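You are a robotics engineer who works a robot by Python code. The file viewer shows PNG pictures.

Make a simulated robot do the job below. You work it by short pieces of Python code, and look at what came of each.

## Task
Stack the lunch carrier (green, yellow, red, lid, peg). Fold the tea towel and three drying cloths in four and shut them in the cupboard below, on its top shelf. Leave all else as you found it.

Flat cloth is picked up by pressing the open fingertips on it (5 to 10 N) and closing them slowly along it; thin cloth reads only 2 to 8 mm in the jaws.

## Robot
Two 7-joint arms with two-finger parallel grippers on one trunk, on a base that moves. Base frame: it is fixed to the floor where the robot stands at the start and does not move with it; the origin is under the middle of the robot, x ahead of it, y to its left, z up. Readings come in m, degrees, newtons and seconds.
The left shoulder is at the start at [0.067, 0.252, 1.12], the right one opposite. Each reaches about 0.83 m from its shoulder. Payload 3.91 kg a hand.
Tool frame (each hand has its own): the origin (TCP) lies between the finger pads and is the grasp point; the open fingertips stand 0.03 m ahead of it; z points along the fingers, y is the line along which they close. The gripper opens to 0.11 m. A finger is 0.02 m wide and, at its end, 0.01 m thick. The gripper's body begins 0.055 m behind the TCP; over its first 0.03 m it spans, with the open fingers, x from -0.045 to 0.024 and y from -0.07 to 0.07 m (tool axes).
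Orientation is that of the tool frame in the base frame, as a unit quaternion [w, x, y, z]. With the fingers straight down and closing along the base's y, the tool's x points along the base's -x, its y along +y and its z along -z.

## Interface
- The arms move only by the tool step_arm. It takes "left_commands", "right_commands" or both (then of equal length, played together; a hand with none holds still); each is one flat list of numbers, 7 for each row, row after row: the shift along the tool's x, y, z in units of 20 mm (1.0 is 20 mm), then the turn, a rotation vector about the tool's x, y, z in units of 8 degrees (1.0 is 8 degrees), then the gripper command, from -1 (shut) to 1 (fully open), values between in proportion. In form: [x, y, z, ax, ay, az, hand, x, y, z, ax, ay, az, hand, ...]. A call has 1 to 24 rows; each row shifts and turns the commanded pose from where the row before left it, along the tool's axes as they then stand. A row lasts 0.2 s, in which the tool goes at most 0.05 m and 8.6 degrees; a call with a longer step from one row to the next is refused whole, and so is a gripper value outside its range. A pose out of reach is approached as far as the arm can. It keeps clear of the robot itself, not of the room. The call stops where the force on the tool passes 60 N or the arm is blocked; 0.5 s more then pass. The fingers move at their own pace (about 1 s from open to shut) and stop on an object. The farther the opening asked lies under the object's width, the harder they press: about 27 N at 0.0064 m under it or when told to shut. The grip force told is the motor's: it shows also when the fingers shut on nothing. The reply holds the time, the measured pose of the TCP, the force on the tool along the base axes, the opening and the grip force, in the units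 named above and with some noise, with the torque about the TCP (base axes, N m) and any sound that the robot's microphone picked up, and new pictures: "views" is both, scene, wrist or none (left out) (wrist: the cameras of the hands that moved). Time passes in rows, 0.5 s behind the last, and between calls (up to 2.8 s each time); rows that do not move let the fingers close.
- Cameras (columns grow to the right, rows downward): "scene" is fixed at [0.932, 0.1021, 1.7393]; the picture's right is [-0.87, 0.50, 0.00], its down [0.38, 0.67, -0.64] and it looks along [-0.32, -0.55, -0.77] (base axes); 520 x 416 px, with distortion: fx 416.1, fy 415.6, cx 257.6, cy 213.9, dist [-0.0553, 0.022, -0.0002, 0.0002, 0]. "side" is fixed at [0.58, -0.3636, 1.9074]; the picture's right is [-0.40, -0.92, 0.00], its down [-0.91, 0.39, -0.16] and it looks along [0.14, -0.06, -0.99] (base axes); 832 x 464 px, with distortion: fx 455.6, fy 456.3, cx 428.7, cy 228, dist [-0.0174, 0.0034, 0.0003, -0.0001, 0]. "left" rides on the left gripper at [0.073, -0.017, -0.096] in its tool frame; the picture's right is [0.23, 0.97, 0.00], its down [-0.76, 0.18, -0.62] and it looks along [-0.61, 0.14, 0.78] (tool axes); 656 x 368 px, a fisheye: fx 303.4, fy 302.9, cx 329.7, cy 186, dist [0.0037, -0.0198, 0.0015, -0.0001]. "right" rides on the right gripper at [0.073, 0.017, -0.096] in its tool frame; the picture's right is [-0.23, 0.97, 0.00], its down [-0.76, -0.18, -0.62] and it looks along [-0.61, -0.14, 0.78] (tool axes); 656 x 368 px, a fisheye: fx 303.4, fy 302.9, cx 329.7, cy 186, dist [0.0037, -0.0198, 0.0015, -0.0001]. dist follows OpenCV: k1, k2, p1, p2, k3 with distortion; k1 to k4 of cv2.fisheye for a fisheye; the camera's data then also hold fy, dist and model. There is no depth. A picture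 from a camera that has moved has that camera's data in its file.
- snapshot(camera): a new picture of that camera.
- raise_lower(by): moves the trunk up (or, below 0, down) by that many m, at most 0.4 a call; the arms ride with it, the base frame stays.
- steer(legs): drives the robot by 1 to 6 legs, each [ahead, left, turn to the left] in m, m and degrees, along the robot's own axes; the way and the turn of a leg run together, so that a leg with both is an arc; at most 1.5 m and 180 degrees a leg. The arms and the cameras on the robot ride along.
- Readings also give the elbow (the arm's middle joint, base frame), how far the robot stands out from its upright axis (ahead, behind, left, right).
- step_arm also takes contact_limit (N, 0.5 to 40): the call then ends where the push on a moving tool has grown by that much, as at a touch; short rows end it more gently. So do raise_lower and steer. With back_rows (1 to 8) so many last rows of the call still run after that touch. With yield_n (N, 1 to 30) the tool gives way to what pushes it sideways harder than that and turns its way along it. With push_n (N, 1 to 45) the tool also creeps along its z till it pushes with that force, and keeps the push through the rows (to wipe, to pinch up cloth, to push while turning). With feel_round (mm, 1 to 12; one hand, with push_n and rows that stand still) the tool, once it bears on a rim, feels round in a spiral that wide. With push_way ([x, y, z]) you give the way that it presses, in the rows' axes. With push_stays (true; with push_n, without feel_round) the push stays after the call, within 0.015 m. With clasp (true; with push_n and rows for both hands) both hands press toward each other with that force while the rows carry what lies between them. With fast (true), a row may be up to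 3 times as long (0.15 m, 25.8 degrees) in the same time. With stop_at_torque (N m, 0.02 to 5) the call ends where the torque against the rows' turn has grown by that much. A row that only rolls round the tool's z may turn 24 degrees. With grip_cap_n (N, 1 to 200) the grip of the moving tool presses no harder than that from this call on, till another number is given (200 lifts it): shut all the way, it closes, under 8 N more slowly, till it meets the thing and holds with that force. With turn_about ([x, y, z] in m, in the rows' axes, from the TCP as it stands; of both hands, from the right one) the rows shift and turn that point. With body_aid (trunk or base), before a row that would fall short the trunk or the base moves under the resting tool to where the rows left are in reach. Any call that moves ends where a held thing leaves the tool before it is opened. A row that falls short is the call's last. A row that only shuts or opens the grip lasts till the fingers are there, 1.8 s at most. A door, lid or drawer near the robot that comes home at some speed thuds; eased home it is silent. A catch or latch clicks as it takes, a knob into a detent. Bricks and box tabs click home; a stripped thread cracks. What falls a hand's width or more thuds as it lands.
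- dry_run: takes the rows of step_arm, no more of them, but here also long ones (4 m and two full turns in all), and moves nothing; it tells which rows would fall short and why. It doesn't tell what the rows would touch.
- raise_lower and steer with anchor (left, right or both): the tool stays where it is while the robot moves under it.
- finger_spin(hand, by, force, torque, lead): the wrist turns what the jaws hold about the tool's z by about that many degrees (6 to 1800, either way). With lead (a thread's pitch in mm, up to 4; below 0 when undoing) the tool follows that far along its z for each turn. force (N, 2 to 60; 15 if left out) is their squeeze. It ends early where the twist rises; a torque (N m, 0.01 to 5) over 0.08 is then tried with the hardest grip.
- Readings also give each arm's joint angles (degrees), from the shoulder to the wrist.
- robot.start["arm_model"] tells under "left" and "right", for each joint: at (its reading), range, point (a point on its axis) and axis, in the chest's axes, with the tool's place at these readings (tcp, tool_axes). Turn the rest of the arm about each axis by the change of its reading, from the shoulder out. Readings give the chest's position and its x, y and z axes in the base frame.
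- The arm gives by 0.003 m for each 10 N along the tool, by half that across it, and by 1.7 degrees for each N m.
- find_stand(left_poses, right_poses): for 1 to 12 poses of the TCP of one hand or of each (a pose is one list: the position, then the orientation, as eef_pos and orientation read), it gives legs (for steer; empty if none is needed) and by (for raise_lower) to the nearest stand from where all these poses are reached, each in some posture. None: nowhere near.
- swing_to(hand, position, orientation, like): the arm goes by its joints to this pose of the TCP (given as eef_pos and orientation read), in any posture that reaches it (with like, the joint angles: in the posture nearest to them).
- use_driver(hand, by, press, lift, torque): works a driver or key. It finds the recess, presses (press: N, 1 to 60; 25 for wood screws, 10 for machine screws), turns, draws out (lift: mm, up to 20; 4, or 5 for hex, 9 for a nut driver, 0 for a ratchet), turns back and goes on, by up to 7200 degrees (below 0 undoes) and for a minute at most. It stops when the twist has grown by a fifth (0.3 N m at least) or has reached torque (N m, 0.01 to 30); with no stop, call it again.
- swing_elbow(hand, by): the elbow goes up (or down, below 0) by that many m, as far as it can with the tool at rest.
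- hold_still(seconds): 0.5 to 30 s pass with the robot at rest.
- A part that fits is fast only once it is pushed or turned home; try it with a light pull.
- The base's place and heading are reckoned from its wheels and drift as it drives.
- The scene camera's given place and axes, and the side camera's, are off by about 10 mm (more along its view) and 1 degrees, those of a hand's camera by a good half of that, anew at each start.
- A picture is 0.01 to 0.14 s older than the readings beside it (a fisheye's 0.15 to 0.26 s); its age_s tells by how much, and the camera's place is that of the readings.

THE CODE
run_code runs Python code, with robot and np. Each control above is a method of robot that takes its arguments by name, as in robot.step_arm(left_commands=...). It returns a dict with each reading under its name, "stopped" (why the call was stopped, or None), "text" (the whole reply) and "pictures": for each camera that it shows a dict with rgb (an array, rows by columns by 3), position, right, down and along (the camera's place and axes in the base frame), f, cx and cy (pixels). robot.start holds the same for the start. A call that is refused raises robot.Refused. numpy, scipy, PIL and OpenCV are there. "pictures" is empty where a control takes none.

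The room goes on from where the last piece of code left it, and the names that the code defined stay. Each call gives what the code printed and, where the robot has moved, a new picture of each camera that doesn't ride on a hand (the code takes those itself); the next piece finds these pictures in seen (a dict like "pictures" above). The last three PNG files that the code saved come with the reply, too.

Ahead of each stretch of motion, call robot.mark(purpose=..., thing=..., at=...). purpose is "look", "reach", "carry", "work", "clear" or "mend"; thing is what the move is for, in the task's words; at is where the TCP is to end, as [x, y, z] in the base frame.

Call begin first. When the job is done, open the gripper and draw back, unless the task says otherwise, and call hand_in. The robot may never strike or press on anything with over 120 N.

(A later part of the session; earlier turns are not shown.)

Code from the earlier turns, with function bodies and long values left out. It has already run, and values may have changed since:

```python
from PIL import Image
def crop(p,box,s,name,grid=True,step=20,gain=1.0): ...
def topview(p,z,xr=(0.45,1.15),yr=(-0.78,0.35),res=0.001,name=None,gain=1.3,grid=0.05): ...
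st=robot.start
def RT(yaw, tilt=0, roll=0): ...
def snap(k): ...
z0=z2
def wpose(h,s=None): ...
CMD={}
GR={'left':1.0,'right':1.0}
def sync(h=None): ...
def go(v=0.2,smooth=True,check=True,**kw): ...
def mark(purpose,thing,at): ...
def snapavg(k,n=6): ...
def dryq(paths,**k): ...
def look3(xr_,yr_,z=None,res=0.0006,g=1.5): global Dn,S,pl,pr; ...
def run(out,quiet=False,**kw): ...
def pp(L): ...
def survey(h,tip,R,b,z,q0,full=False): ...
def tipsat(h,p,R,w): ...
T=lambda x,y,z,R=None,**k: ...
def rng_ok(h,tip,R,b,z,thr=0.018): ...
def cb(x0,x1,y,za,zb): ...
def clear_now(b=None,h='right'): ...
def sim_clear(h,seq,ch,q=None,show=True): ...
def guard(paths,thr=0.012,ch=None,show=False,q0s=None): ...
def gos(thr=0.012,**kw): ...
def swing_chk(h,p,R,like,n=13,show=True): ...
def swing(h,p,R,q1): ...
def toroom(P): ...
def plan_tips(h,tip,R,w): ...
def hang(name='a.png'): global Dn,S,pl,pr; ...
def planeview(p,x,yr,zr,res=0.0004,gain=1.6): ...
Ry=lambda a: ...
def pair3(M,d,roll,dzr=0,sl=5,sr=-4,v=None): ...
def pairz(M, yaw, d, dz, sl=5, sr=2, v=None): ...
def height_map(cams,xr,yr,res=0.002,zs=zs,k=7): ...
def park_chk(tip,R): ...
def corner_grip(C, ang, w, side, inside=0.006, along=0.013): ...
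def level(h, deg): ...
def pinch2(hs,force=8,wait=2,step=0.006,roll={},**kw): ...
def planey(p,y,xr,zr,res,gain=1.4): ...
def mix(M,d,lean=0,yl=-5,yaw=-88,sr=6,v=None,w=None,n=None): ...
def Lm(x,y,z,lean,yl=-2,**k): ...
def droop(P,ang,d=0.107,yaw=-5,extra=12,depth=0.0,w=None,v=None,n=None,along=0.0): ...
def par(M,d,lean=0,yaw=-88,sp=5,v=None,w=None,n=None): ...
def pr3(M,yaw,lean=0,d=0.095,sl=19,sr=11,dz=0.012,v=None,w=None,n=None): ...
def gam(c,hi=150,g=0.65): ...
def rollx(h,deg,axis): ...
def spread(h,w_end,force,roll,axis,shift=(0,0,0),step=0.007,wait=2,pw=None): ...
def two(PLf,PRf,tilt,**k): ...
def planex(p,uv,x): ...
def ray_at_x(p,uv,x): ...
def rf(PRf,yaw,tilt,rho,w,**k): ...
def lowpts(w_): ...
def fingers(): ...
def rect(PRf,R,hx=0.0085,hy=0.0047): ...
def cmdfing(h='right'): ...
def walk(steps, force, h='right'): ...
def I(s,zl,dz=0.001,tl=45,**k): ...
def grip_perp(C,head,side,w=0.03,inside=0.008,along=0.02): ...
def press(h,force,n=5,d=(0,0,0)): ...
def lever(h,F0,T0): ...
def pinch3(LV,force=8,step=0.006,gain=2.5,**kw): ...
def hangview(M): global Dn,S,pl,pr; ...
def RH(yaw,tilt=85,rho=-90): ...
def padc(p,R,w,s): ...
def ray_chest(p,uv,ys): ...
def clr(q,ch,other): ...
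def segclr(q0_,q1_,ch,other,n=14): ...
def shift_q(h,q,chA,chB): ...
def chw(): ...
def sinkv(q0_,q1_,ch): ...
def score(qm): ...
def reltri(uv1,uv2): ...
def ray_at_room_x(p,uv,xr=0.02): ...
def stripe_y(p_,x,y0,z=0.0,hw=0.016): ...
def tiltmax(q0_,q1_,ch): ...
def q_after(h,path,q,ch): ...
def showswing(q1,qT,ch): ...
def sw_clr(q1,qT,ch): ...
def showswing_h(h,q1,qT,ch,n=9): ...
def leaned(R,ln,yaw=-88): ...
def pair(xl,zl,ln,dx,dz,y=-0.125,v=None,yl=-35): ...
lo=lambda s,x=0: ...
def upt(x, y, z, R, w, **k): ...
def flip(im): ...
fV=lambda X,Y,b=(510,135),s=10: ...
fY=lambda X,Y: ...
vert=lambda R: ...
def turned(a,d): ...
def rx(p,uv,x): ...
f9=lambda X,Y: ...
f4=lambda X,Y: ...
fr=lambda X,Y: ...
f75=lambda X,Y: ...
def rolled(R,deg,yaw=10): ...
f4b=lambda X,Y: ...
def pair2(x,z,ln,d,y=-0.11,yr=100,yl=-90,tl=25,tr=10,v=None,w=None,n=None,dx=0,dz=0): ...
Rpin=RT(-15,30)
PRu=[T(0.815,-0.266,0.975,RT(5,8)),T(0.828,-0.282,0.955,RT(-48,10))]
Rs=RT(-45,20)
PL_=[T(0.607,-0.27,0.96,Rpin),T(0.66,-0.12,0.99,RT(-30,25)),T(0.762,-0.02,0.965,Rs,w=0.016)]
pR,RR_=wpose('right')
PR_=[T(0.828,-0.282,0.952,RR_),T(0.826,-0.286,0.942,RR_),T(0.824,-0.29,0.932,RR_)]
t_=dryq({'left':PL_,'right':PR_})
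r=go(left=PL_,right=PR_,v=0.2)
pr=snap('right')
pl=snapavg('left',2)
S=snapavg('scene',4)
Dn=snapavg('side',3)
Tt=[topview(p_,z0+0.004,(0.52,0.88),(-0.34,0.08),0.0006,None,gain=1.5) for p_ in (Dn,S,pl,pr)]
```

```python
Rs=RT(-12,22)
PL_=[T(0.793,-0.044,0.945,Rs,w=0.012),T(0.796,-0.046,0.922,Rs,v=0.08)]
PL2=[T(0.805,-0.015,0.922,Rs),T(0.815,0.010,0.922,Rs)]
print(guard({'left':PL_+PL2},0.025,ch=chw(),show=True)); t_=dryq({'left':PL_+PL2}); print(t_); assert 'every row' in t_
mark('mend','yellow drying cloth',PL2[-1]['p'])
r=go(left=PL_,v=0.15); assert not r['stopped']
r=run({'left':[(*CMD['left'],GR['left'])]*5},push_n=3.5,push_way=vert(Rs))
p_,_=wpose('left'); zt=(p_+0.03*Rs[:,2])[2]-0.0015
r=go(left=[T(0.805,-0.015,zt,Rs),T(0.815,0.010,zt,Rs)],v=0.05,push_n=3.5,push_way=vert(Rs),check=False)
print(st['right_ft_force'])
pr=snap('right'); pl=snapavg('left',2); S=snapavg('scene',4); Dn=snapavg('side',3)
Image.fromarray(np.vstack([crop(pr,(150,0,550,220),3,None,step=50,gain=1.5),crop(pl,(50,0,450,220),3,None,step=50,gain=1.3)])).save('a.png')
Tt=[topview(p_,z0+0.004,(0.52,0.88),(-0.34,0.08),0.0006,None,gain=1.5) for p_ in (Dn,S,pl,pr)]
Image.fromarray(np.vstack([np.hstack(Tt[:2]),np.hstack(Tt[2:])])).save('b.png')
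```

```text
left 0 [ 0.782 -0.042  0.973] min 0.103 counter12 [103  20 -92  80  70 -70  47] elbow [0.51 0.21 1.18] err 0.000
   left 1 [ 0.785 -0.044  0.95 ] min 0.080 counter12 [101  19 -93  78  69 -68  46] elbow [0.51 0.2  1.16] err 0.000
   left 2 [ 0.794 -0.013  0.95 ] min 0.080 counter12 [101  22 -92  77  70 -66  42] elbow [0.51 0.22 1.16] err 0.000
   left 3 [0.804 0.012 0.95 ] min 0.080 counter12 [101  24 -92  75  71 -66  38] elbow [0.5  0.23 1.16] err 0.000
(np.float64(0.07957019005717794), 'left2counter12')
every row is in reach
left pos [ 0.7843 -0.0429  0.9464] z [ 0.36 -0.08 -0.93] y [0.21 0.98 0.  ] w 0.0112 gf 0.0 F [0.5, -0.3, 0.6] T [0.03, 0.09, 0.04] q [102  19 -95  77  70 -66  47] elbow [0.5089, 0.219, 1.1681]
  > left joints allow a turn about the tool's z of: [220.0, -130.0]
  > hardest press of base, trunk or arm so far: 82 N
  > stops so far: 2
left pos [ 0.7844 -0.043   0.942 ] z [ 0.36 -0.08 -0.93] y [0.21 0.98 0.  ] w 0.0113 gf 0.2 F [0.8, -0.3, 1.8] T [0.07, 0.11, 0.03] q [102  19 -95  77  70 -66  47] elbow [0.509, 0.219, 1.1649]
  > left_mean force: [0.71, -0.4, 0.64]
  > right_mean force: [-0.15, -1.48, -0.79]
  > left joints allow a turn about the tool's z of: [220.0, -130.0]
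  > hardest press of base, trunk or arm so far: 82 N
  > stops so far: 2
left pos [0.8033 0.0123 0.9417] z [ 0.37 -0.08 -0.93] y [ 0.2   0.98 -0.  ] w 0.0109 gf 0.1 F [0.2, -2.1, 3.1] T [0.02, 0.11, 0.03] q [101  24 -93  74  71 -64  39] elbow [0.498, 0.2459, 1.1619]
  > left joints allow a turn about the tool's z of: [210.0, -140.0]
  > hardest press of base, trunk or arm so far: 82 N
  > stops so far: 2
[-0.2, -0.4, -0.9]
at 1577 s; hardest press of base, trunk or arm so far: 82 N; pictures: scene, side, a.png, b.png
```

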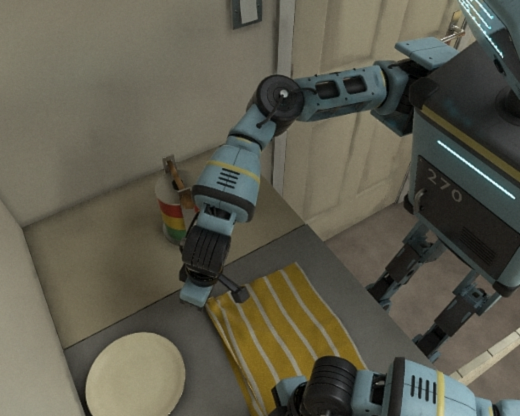

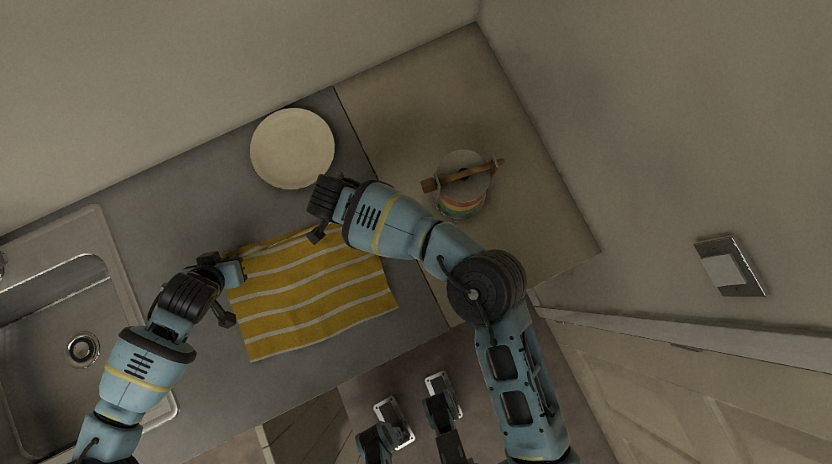

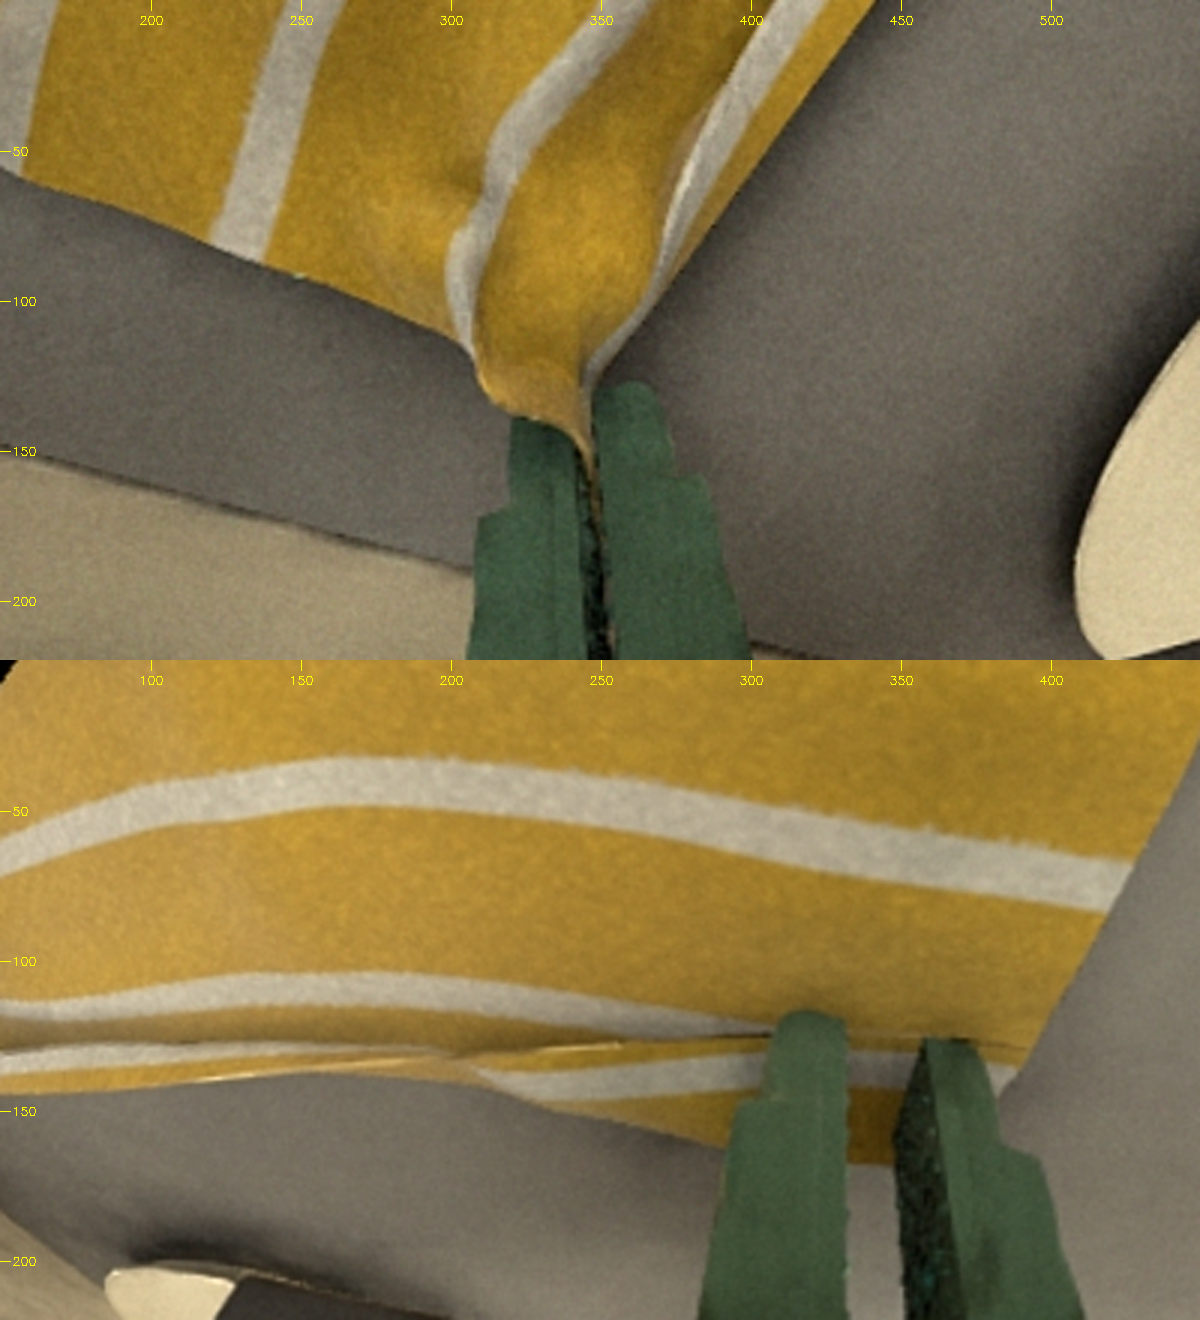

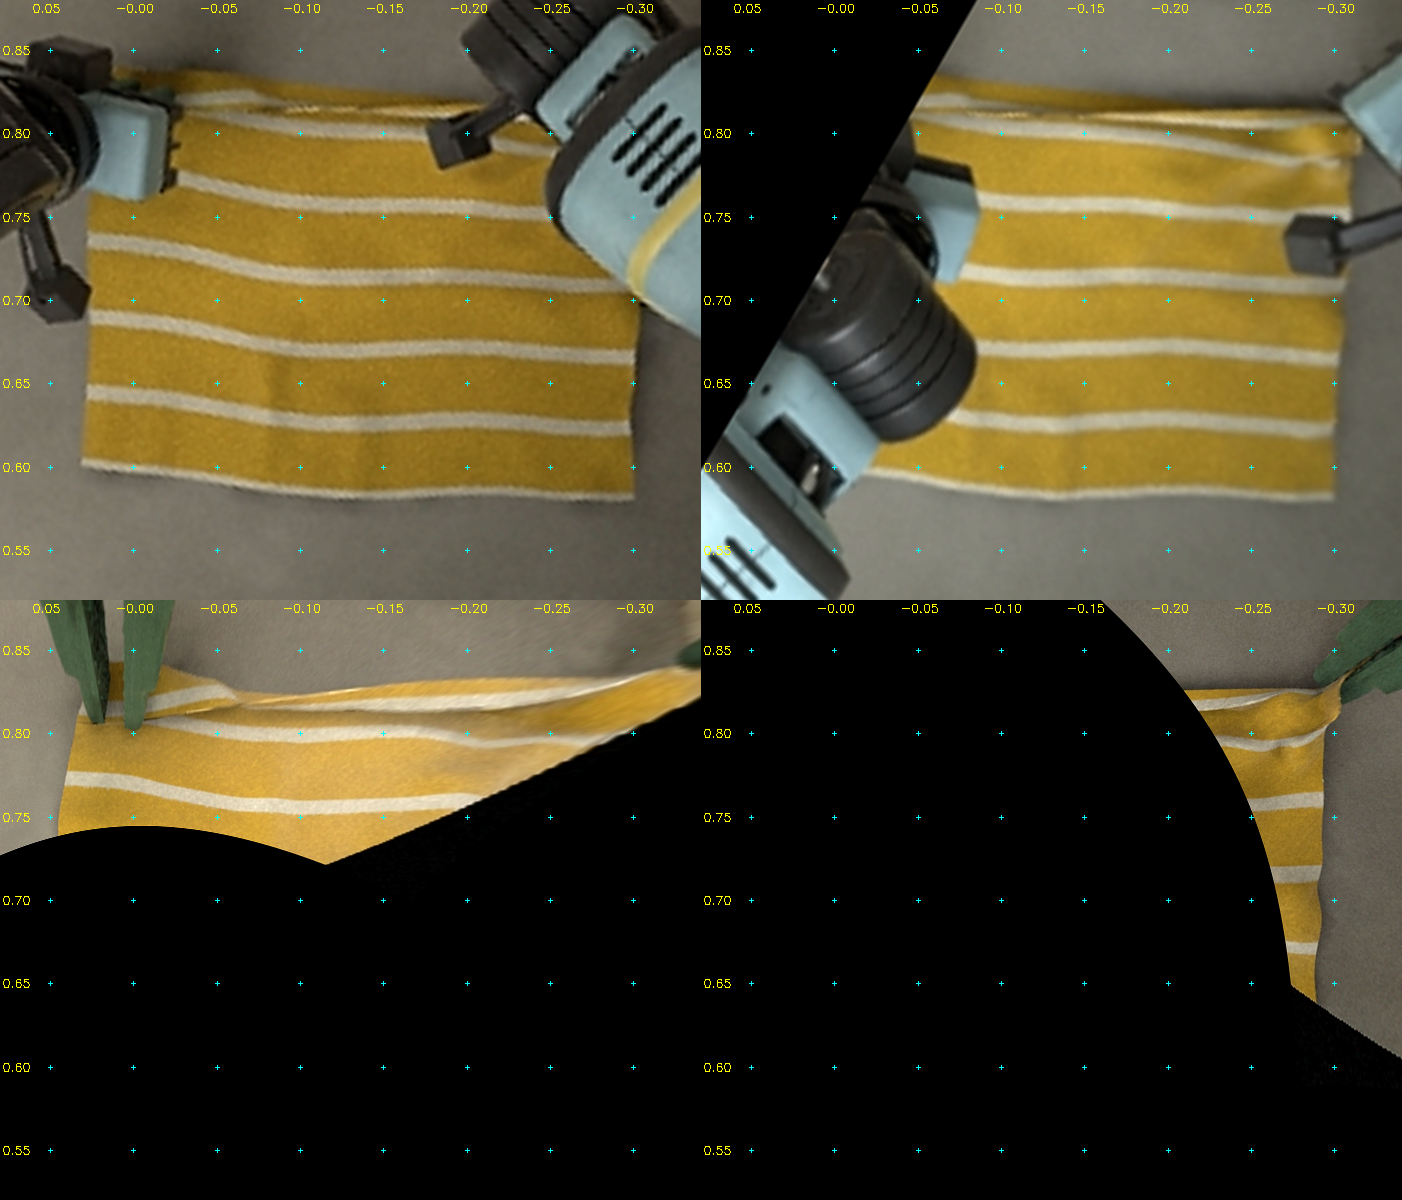

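```python
sync(); pR,RR_=wpose('right')
kw_=dict(d=0.254,sl=8,sr=6,dz=0); Mh=np.array([0.722,-0.128]); yh=-94.5
a_,b_=pr3((*Mh,0.965),yh,0,w=0.048,**kw_)
RR2=RT(-52,14)
PL_=[T(0.812,0.012,0.955,Rs),T(0.80,0.012,0.97,RT(-25,18),w=0.02),T(0.785,0.01,0.975,RT(-40,16),w=0.03),T(0.765,0.006,0.975,RT(-60,13),w=0.04),a_]
PR_=[T(0.83,-0.29,0.934,RR_),T(0.848,-0.288,0.924,RR2,v=0.08),T(0.852,-0.288,0.924,RR2,w=0.03,n=3),T(0.85,-0.28,0.968,RT(-40,12)),b_]
print(guard({'left':PL_,'right':PR_},0.025,ch=chw(),show=True)); t_=dryq({'left':PL_,'right':PR_}); print(t_); assert 'every row' in t_
mark('clear','yellow drying cloth',(*Mh,0.995))
r=go(left=PL_,right=PR_,v=0.16); assert not r['stopped']
pr=snapavg('right',2); pl=snapavg('left',2); Dn=snapavg('side',4); S=snapavg('scene',3)
Tt=[topview(p_,z0+0.002,(0.54,0.92),(-0.34,0.08),0.0006,None,gain=1.5) for p_ in (Dn,S,pl,pr)]
Image.fromarray(np.vstack([np.hstack(Tt[:2]),np.hstack(Tt[2:])])).save('b.png')
```

```text
left 0 [0.801 0.014 0.983] min 0.091 counter12 [104  25 -92  77  74 -68  38] elbow [0.5  0.23 1.18] err 0.000
   left 1 [0.792 0.016 0.999] min 0.123 counter14 [106  26 -90  76  82 -71  21] elbow [0.5  0.24 1.19] err 0.000
   left 2 [0.779 0.015 1.004] min 0.135 counter14 [106  27 -89  76  87 -73   5] elbow [0.5  0.24 1.19] err 0.000
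   left 3 [0.762 0.012 1.004] min 0.138 counter14 [106  27 -89  75  91 -77 -16] elbow [0.5  0.24 1.19] err 0.000
   left 4 [0.732 0.003 0.995] min 0.129 counter14 [106  25 -90  77  94 -83 -48] elbow [0.5  0.23 1.19] err 0.000
   right 0 [ 0.826 -0.286  0.964] min 0.059 peg8 [ 118   14 -122   59  104  -70   94] elbow [ 0.57 -0.44  1.24] err 0.000
   right 1 [ 0.844 -0.282  0.953] min 0.063 peg8 [ 115    9 -124   51  102  -71   96] elbow [ 0.57 -0.41  1.23] err 0.000
   right 2 [ 0.848 -0.282  0.953] min 0.066 peg7 [ 115    9 -123   49  102  -71   95] elbow [ 0.57 -0.41  1.23] err 0.000
   right 3 [ 0.845 -0.276  0.997] min 0.074 peg7 [ 119   11 -121   54  104  -73   84] elbow [ 0.57 -0.42  1.25] err 0.000
   right 4 [ 0.712 -0.258  0.995] min 0.068 peg12 [ 121   30 -111   91  103  -69  -24] elbow [ 0.55 -0.53  1.26] err 0.000
(np.float64(0.05889245283333221), 'right0peg8')
every row is in reach
left pos [0.7327 0.0035 0.9938] z [-0.01 -0.13 -0.99] y [ 1.   -0.09 -0.  ] w 0.0459 gf 0.0 F [1.0, -0.9, -0.5] T [0.1, 0.14, 0.0] q [105  25 -89  76  93 -84 -48] elbow [0.4988, 0.2512, 1.188]
right pos [ 0.7116 -0.2579  0.9951] z [ 0.01  0.11 -0.99] y [-1.    0.08  0.  ] w 0.0483 gf 0.0 F [-0.5, -0.7, -0.5] T [0.11, -0.06, 0.01] q [ 121   30 -111   91  103  -70  -24] elbow [0.5429, -0.508, 1.2598]
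  > left joints allow a turn about the tool's z of: [120.0, -220.0]
  > right joints allow a turn about the tool's z of: [210.0, -150.0]
  > hardest press of base, trunk or arm so far: 82 N
  > stops so far: 2
at 1583 s; hardest press of base, trunk or arm so far: 82 N; pictures: scene, side, b.png
```

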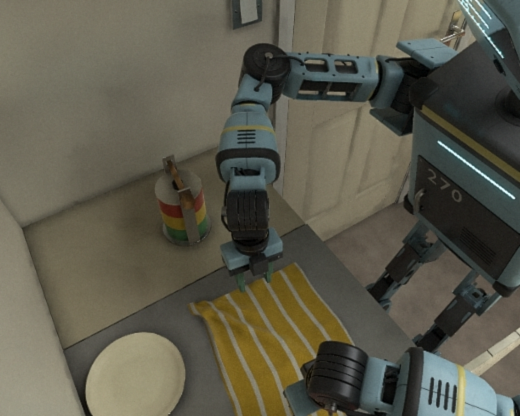

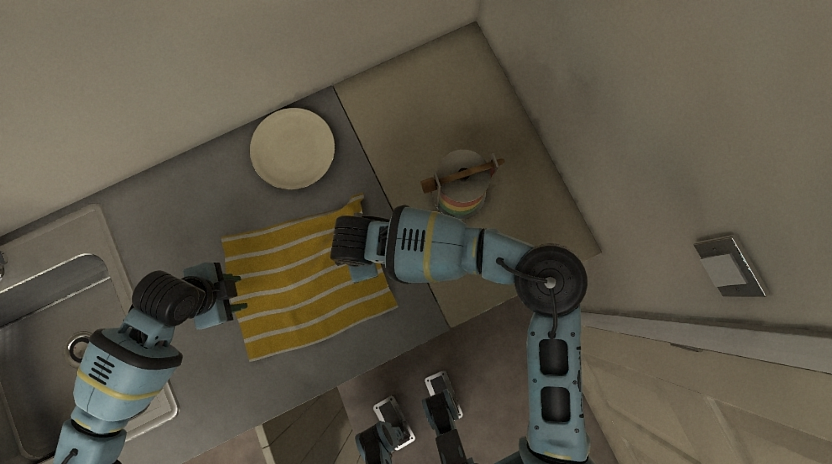

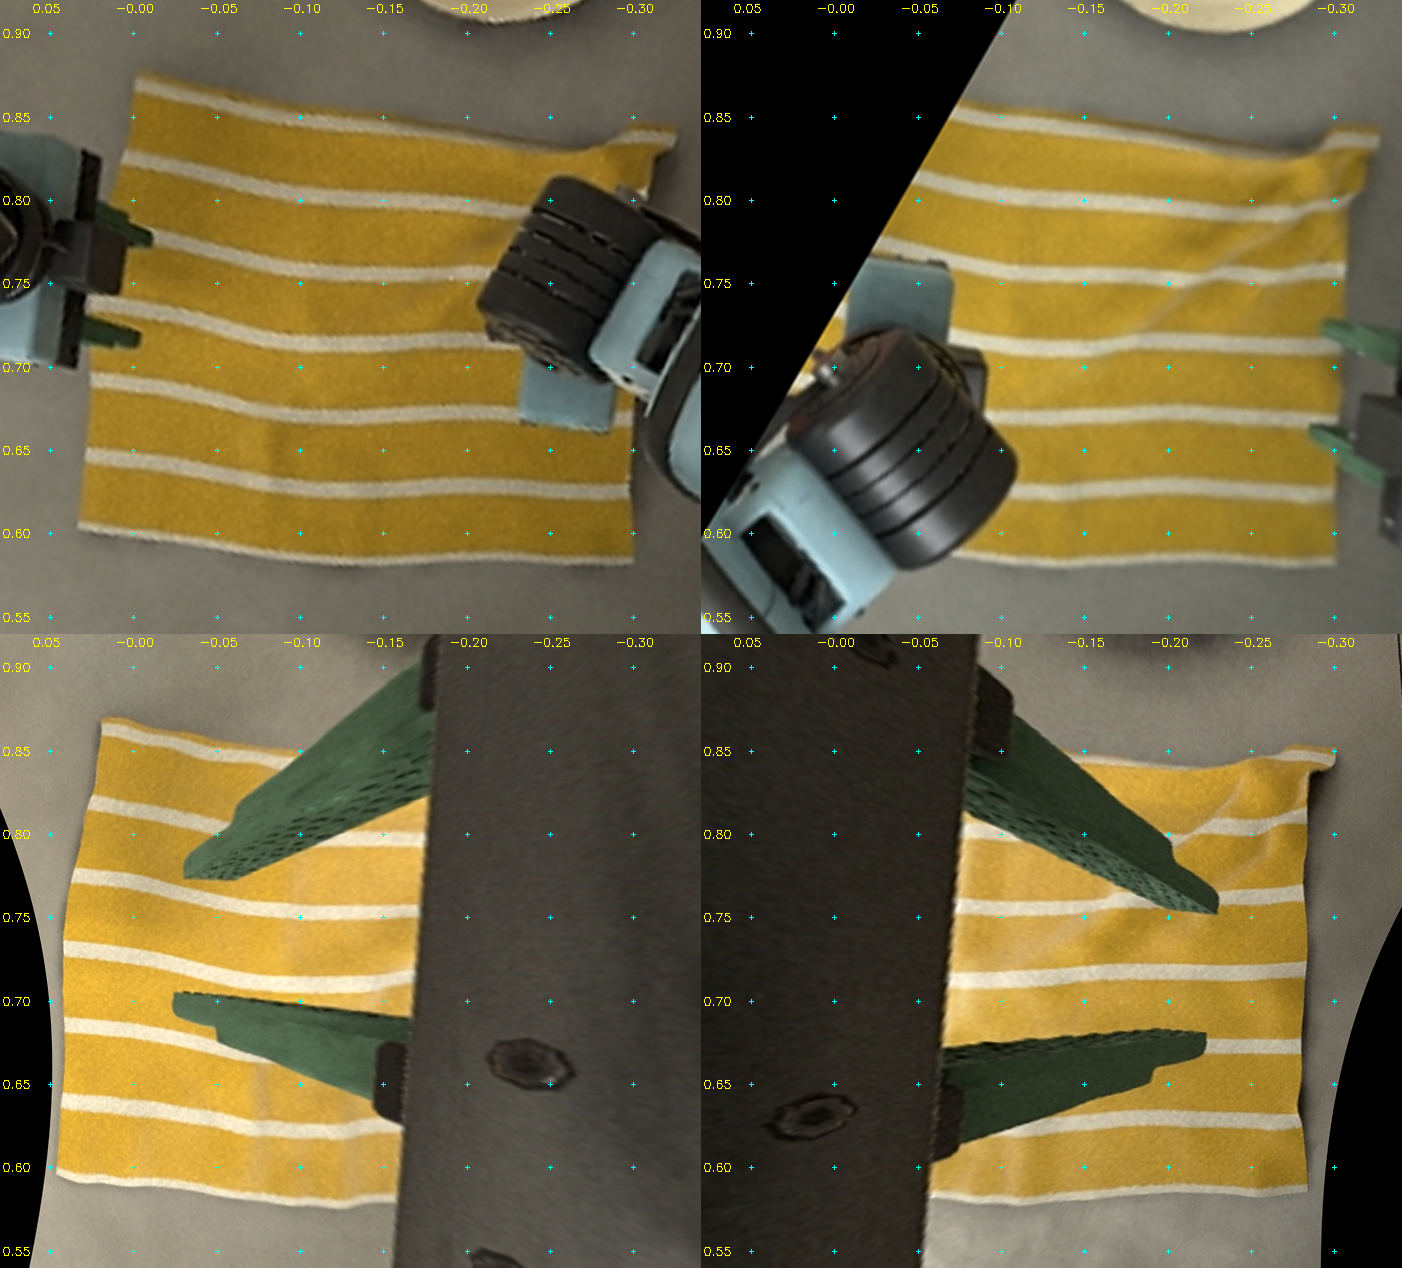

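```python
Mh=np.array([0.7243,-0.1205]); yh=-92; K=dict(d=0.249,sl=8,sr=6,dz=0.003)
mark('reach','yellow drying cloth',(*Mh,0.945))
P_=pp([pr3((*Mh,0.94),yh,0,w=0.048,**K),pr3((*Mh,0.9195),yh,0,v=0.08,**K)])
print(guard(P_,0.015,ch=chw())); r=go(v=0.15,**P_); assert not r['stopped']
FT={h:(np.array(st[h+'_ft_force']),np.array(st[h+'_torque'])) for h in('left','right')}
r=run({h:[(*CMD[h],GR[h])]*7 for h in('left','right')},push_n=8)
LV={h:lever(h,*FT[h]) for h in FT}
r=pinch3(LV,8); sync()
K['d']=0.247
mark('work','yellow drying cloth',(0.695,-0.105,0.952))
r=go(v=0.12,**pp([pr3((0.718,-0.12,0.972),-91.5,-2,**K)]))
pr=snap('right'); pl=snap('left')
Image.fromarray(np.vstack([crop(pr,(0,0,656,300),2,None,step=50,gain=1.3),crop(pl,(0,0,656,300),2,None,step=50,gain=1.3)])).save('a.png')
```

```text
(np.float64(0.053689982332426875), 'right1carrier7')
left pos [0.7296 0.0089 0.9469] z [-0.01 -0.13 -0.99] y [ 1.   -0.04 -0.  ] w 0.0459 gf 0.0 F [0.4, -0.6, -0.4] T [0.06, 0.04, 0.01] q [102  26 -92  77  91 -79 -46] elbow [0.4949, 0.2551, 1.1688]
right pos [ 0.72   -0.2484  0.9508] z [ 0.    0.11 -0.99] y [-1.    0.04  0.  ] w 0.0483 gf 0.0 F [-0.3, -0.7, -0.4] T [0.09, -0.03, 0.01] q [ 116   27 -113   87  101  -66  -28] elbow [0.5521, -0.4911, 1.236]
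  > left joints allow a turn about the tool's z of: [120.0, -220.0]
  > right joints allow a turn about the tool's z of: [210.0, -140.0]
  > hardest press of base, trunk or arm so far: 82 N
  > stops so far: 2
left pos [0.7299 0.0074 0.9407] z [-0.01 -0.13 -0.99] y [ 1.   -0.04 -0.  ] w 0.0458 gf 0.1 F [1.3, 0.5, 10.3] T [0.19, 0.23, -0.02] q [101  25 -92  76  90 -78 -47] elbow [0.4962, 0.2509, 1.165]
right pos [ 0.7197 -0.247   0.9441] z [ 0.01  0.11 -0.99] y [-1.    0.04 -0.  ] w 0.0483 gf 0.4 F [0.0, -1.7, 9.5] T [0.0, -0.11, 0.02] q [ 115   27 -113   86  100  -66  -27] elbow [0.553, -0.4891, 1.2311]
  > left_mean force: [1.11, 0.23, 5.05]
  > right_mean force: [-0.17, -1.25, 4.87]
  > left joints allow a turn about the tool's z of: [120.0, -220.0]
  > right joints allow a turn about the tool's z of: [210.0, -140.0]
  > hardest press of base, trunk or arm so far: 82 N
  > stops so far: 2
left dF [ 0.9  1.1 10.7] dT [ 0.13  0.19 -0.03] lever along +y -0.0209 of 0.0279 tip z 0.9109
right dF [ 0.3 -1.   9.9] dT [-0.09 -0.08  0.01] lever along +y -0.0073 of 0.0292 tip z 0.9143
left pos [0.73   0.0066 0.9407] z [-0.01 -0.13 -0.99] y [ 1.   -0.04 -0.  ] w 0.0022 gf 27.5 F [0.0, -1.3, 7.9] T [0.05, 0.08, 0.0] q [101  25 -92  75  90 -79 -47] elbow [0.496, 0.25, 1.1639]
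right pos [ 0.7189 -0.2464  0.9441] z [ 0.01  0.11 -0.99] y [-1.    0.03 -0.01] w 0.0024 gf 26.5 F [-1.1, -0.6, 8.7] T [0.04, -0.01, 0.01] q [ 115   27 -112   87  100  -65  -27] elbow [0.553, -0.4911, 1.2309]
  > left_mean force: [0.97, -0.82, 7.85]
  > right_mean force: [-0.9, -0.64, 7.71]
  > left joints allow a turn about the tool's z of: [120.0, -220.0]
  > right joints allow a turn about the tool's z of: [210.0, -140.0]
  > hardest press of base, trunk or arm so far: 82 N
  > stops so far: 2
left pos [0.7221 0.0087 0.9942] z [-0.05 -0.14 -0.99] y [ 1.   -0.03 -0.04] w 0.0022 gf 27.2 F [1.0, -1.0, -0.3] T [0.07, 0.12, -0.01] q [104  26 -88  78  94 -85 -45] elbow [0.495, 0.2591, 1.1872]
right pos [ 0.7163 -0.2467  0.9976] z [-0.04  0.1  -0.99] y [-1.    0.03  0.04] w 0.0024 gf 27.1 F [-0.2, -0.4, -0.3] T [0.11, -0.03, 0.0] q [ 118   28 -108   87  105  -73  -29] elbow [0.549, -0.4951, 1.252]
  > left joints allow a turn about the tool's z of: [120.0, -220.0]
  > right joints allow a turn about the tool's z of: [220.0, -140.0]
  > hardest press of base, trunk or arm so far: 82 N
  > stops so far: 2
at 1592 s; hardest press of base, trunk or arm so far: 82 N; pictures: scene, side, a.png
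```

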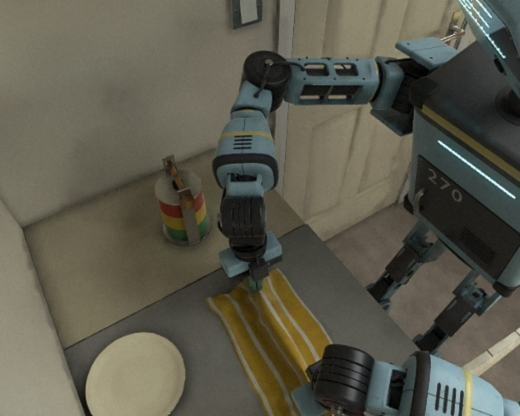

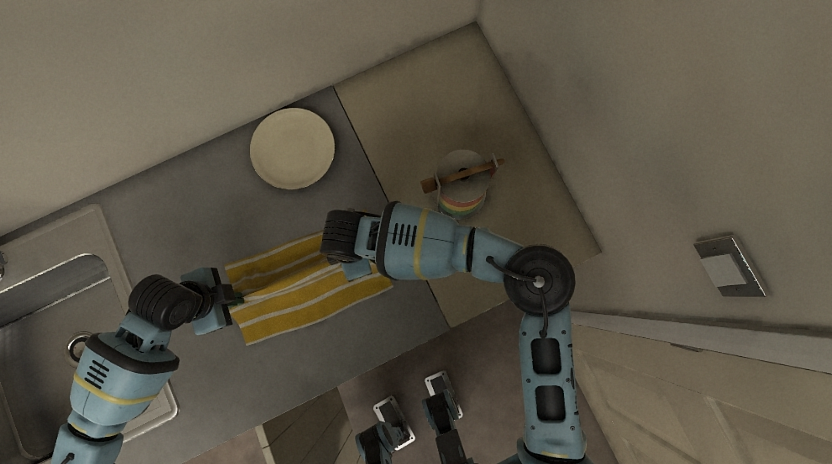

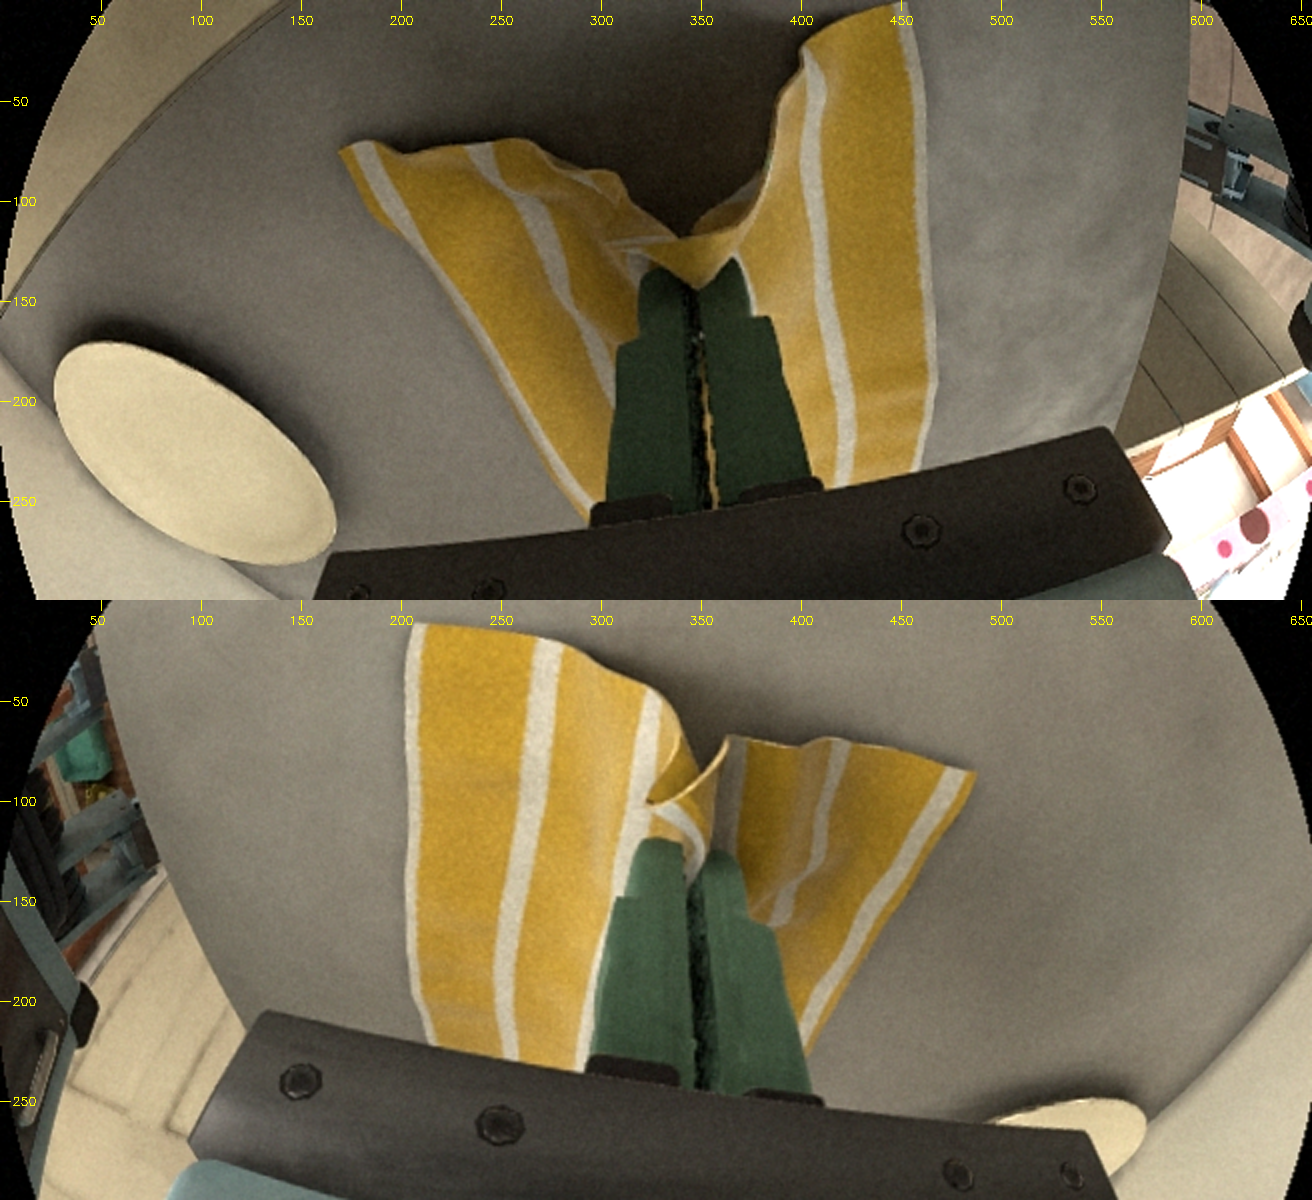

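```python
K['d']=0.249
Q=[pr3((0.69,-0.117,1.055),-90,-4,v=0.12,**K),pr3((0.56,-0.11,1.075),-88,-10,**K),pr3((0.447,-0.103,1.06),-88,-17,**K)]
Q2=[pr3((0.449,-0.102,0.992),-88,-20,**K),pr3((0.51,-0.101,0.962),-88,-25,v=0.1,**K),pr3((0.60,-0.10,0.942),-88,-26,v=0.1,**K),pr3((0.683,-0.10,0.924),-88,-25,v=0.08,**K)]
print(guard(pp(Q+Q2),0.025,ch=chw())); t_=dryq(pp(Q+Q2)); print(t_); assert 'every row' in t_
r=go(v=0.17,**pp(Q)); assert not r['stopped']
hangview((0.45,-0.10,1.0))
```

```text
(np.float64(0.04875780582509462), 'right6peg7')
every row is in reach
left pos [0.4509 0.0276 1.0827] z [-0.29 -0.15 -0.95] y [ 0.96  0.03 -0.29] w 0.0022 gf 26.9 F [0.8, -1.4, -1.4] T [0.08, 0.13, -0.06] q [113  50 -83 133 117 -90  -8] elbow [0.41, 0.3692, 1.226]
right pos [ 0.4621 -0.2299  1.0857] z [-0.3   0.09 -0.95] y [-0.95 -0.03  0.3 ] w 0.0024 gf 26.5 F [0.7, 0.2, 1.0] T [0.01, 0.02, 0.01] q [ 132   34 -102  129  124  -73    0] elbow [0.5179, -0.5321, 1.316]
  > left joints allow a turn about the tool's z of: [170.0, -210.0]
  > right joints allow a turn about the tool's z of: [210.0, -190.0]
  > hardest press of base, trunk or arm so far: 82 N
  > stops so far: 2
at 1596 s; hardest press of base, trunk or arm so far: 82 N; pictures: scene, side, a.png, b.png
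```

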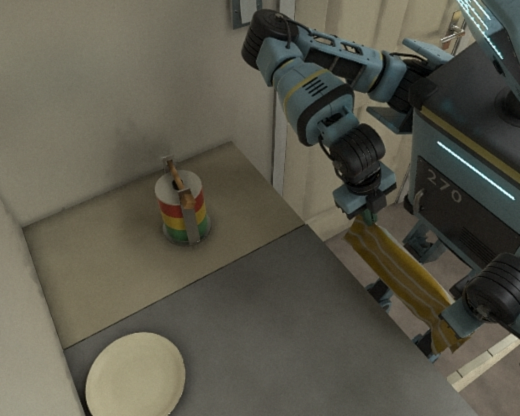

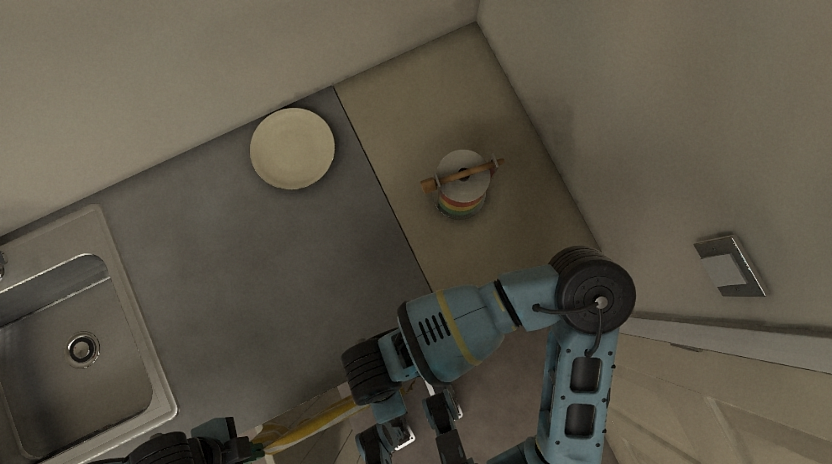

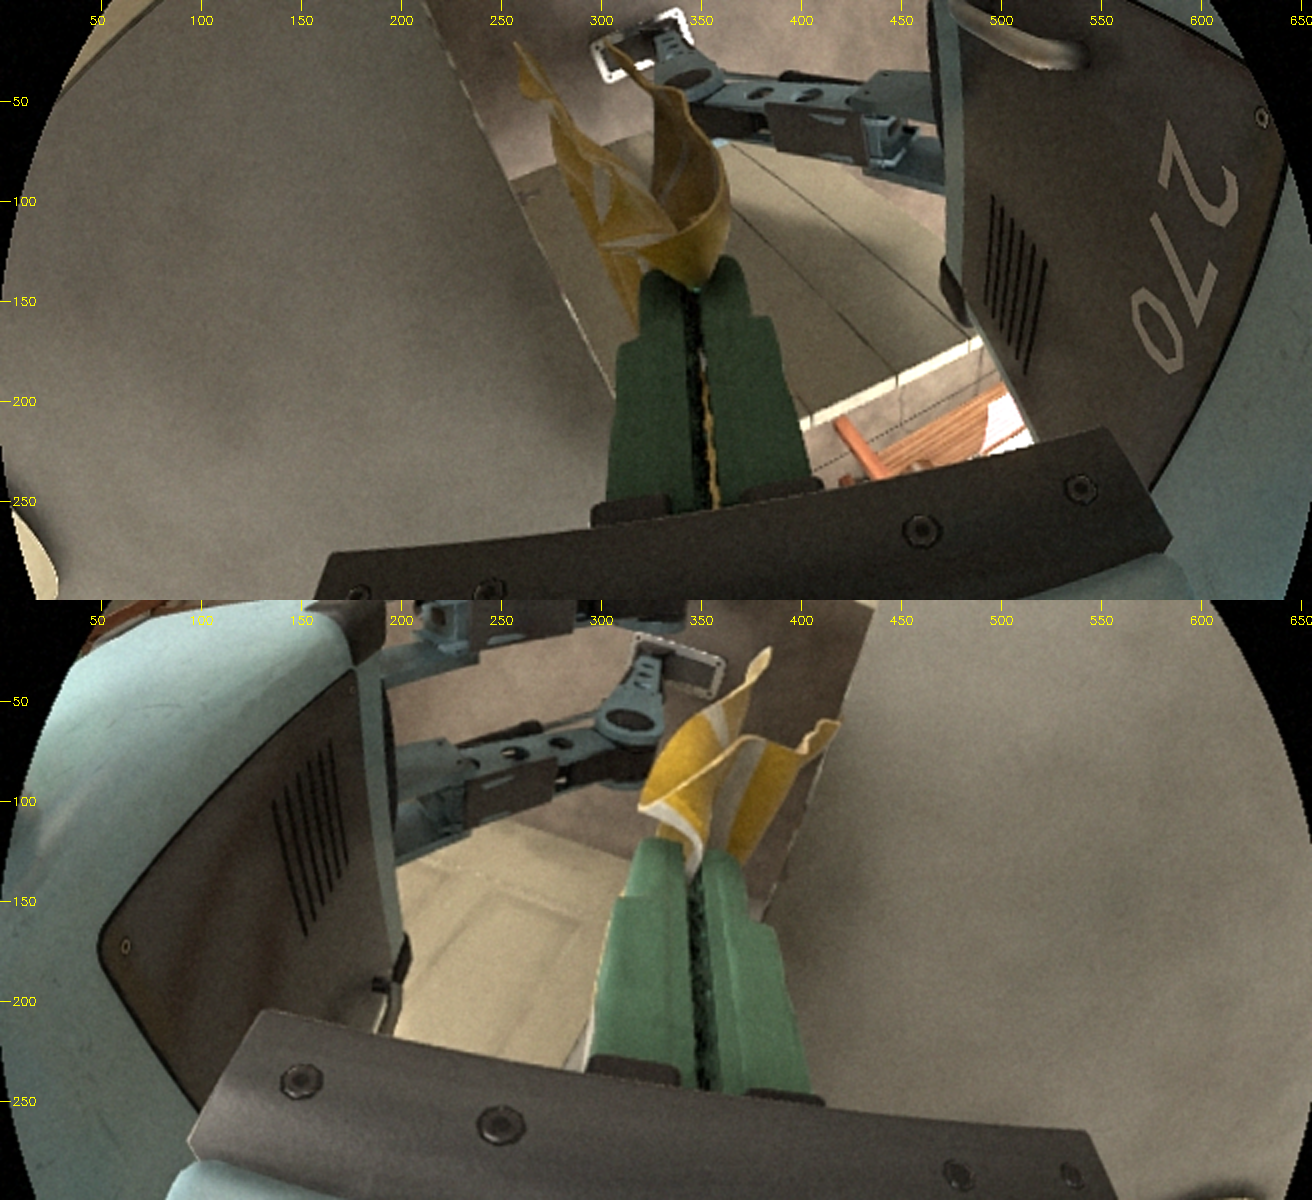

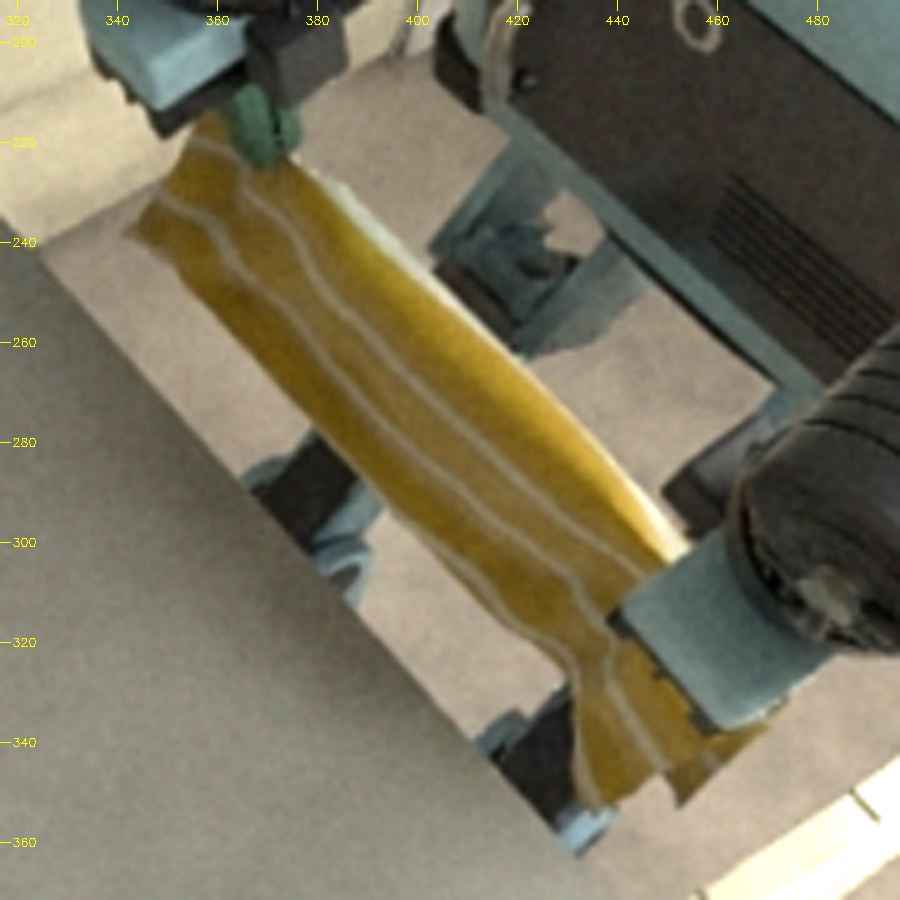

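```python
Q2=[pr3((0.438,-0.103,1.03),-88,-19,**K),pr3((0.446,-0.102,0.988),-88,-20,**K),pr3((0.51,-0.101,0.962),-88,-25,v=0.1,**K),pr3((0.60,-0.10,0.942),-88,-26,v=0.1,**K),pr3((0.683,-0.10,0.924),-88,-25,v=0.08,**K)]
t_=dryq(pp(Q2)); print(t_); assert 'every row' in t_
r=go(v=0.12,**pp(Q2)); assert not r['stopped']
look3((0.50,0.80),(-0.31,0.11),z=0.912,res=0.0007)
```

```text
every row is in reach
left pos [0.6898 0.0296 0.9443] z [-0.42 -0.15 -0.89] y [ 0.9   0.03 -0.43] w 0.0022 gf 27.7 F [0.5, -1.7, -0.9] T [0.06, 0.11, -0.06] q [ 99  22 -91  62 106 -97 -50] elbow [0.502, 0.234, 1.155]
right pos [ 0.7005 -0.2271  0.9471] z [-0.43  0.09 -0.9 ] y [-0.9  -0.03  0.43] w 0.0025 gf 26.8 F [0.7, 1.0, 2.2] T [-0.05, 0.03, 0.04] q [ 109   17 -109   64  122  -87  -44] elbow [0.5669, -0.4321, 1.2011]
  > left joints allow a turn about the tool's z of: [120.0, -230.0]
  > right joints allow a turn about the tool's z of: [230.0, -130.0]
  > hardest press of base, trunk or arm so far: 82 N
  > stops so far: 2
at 1602 s; hardest press of base, trunk or arm so far: 82 N; pictures: scene, side, a.png, b.png
```

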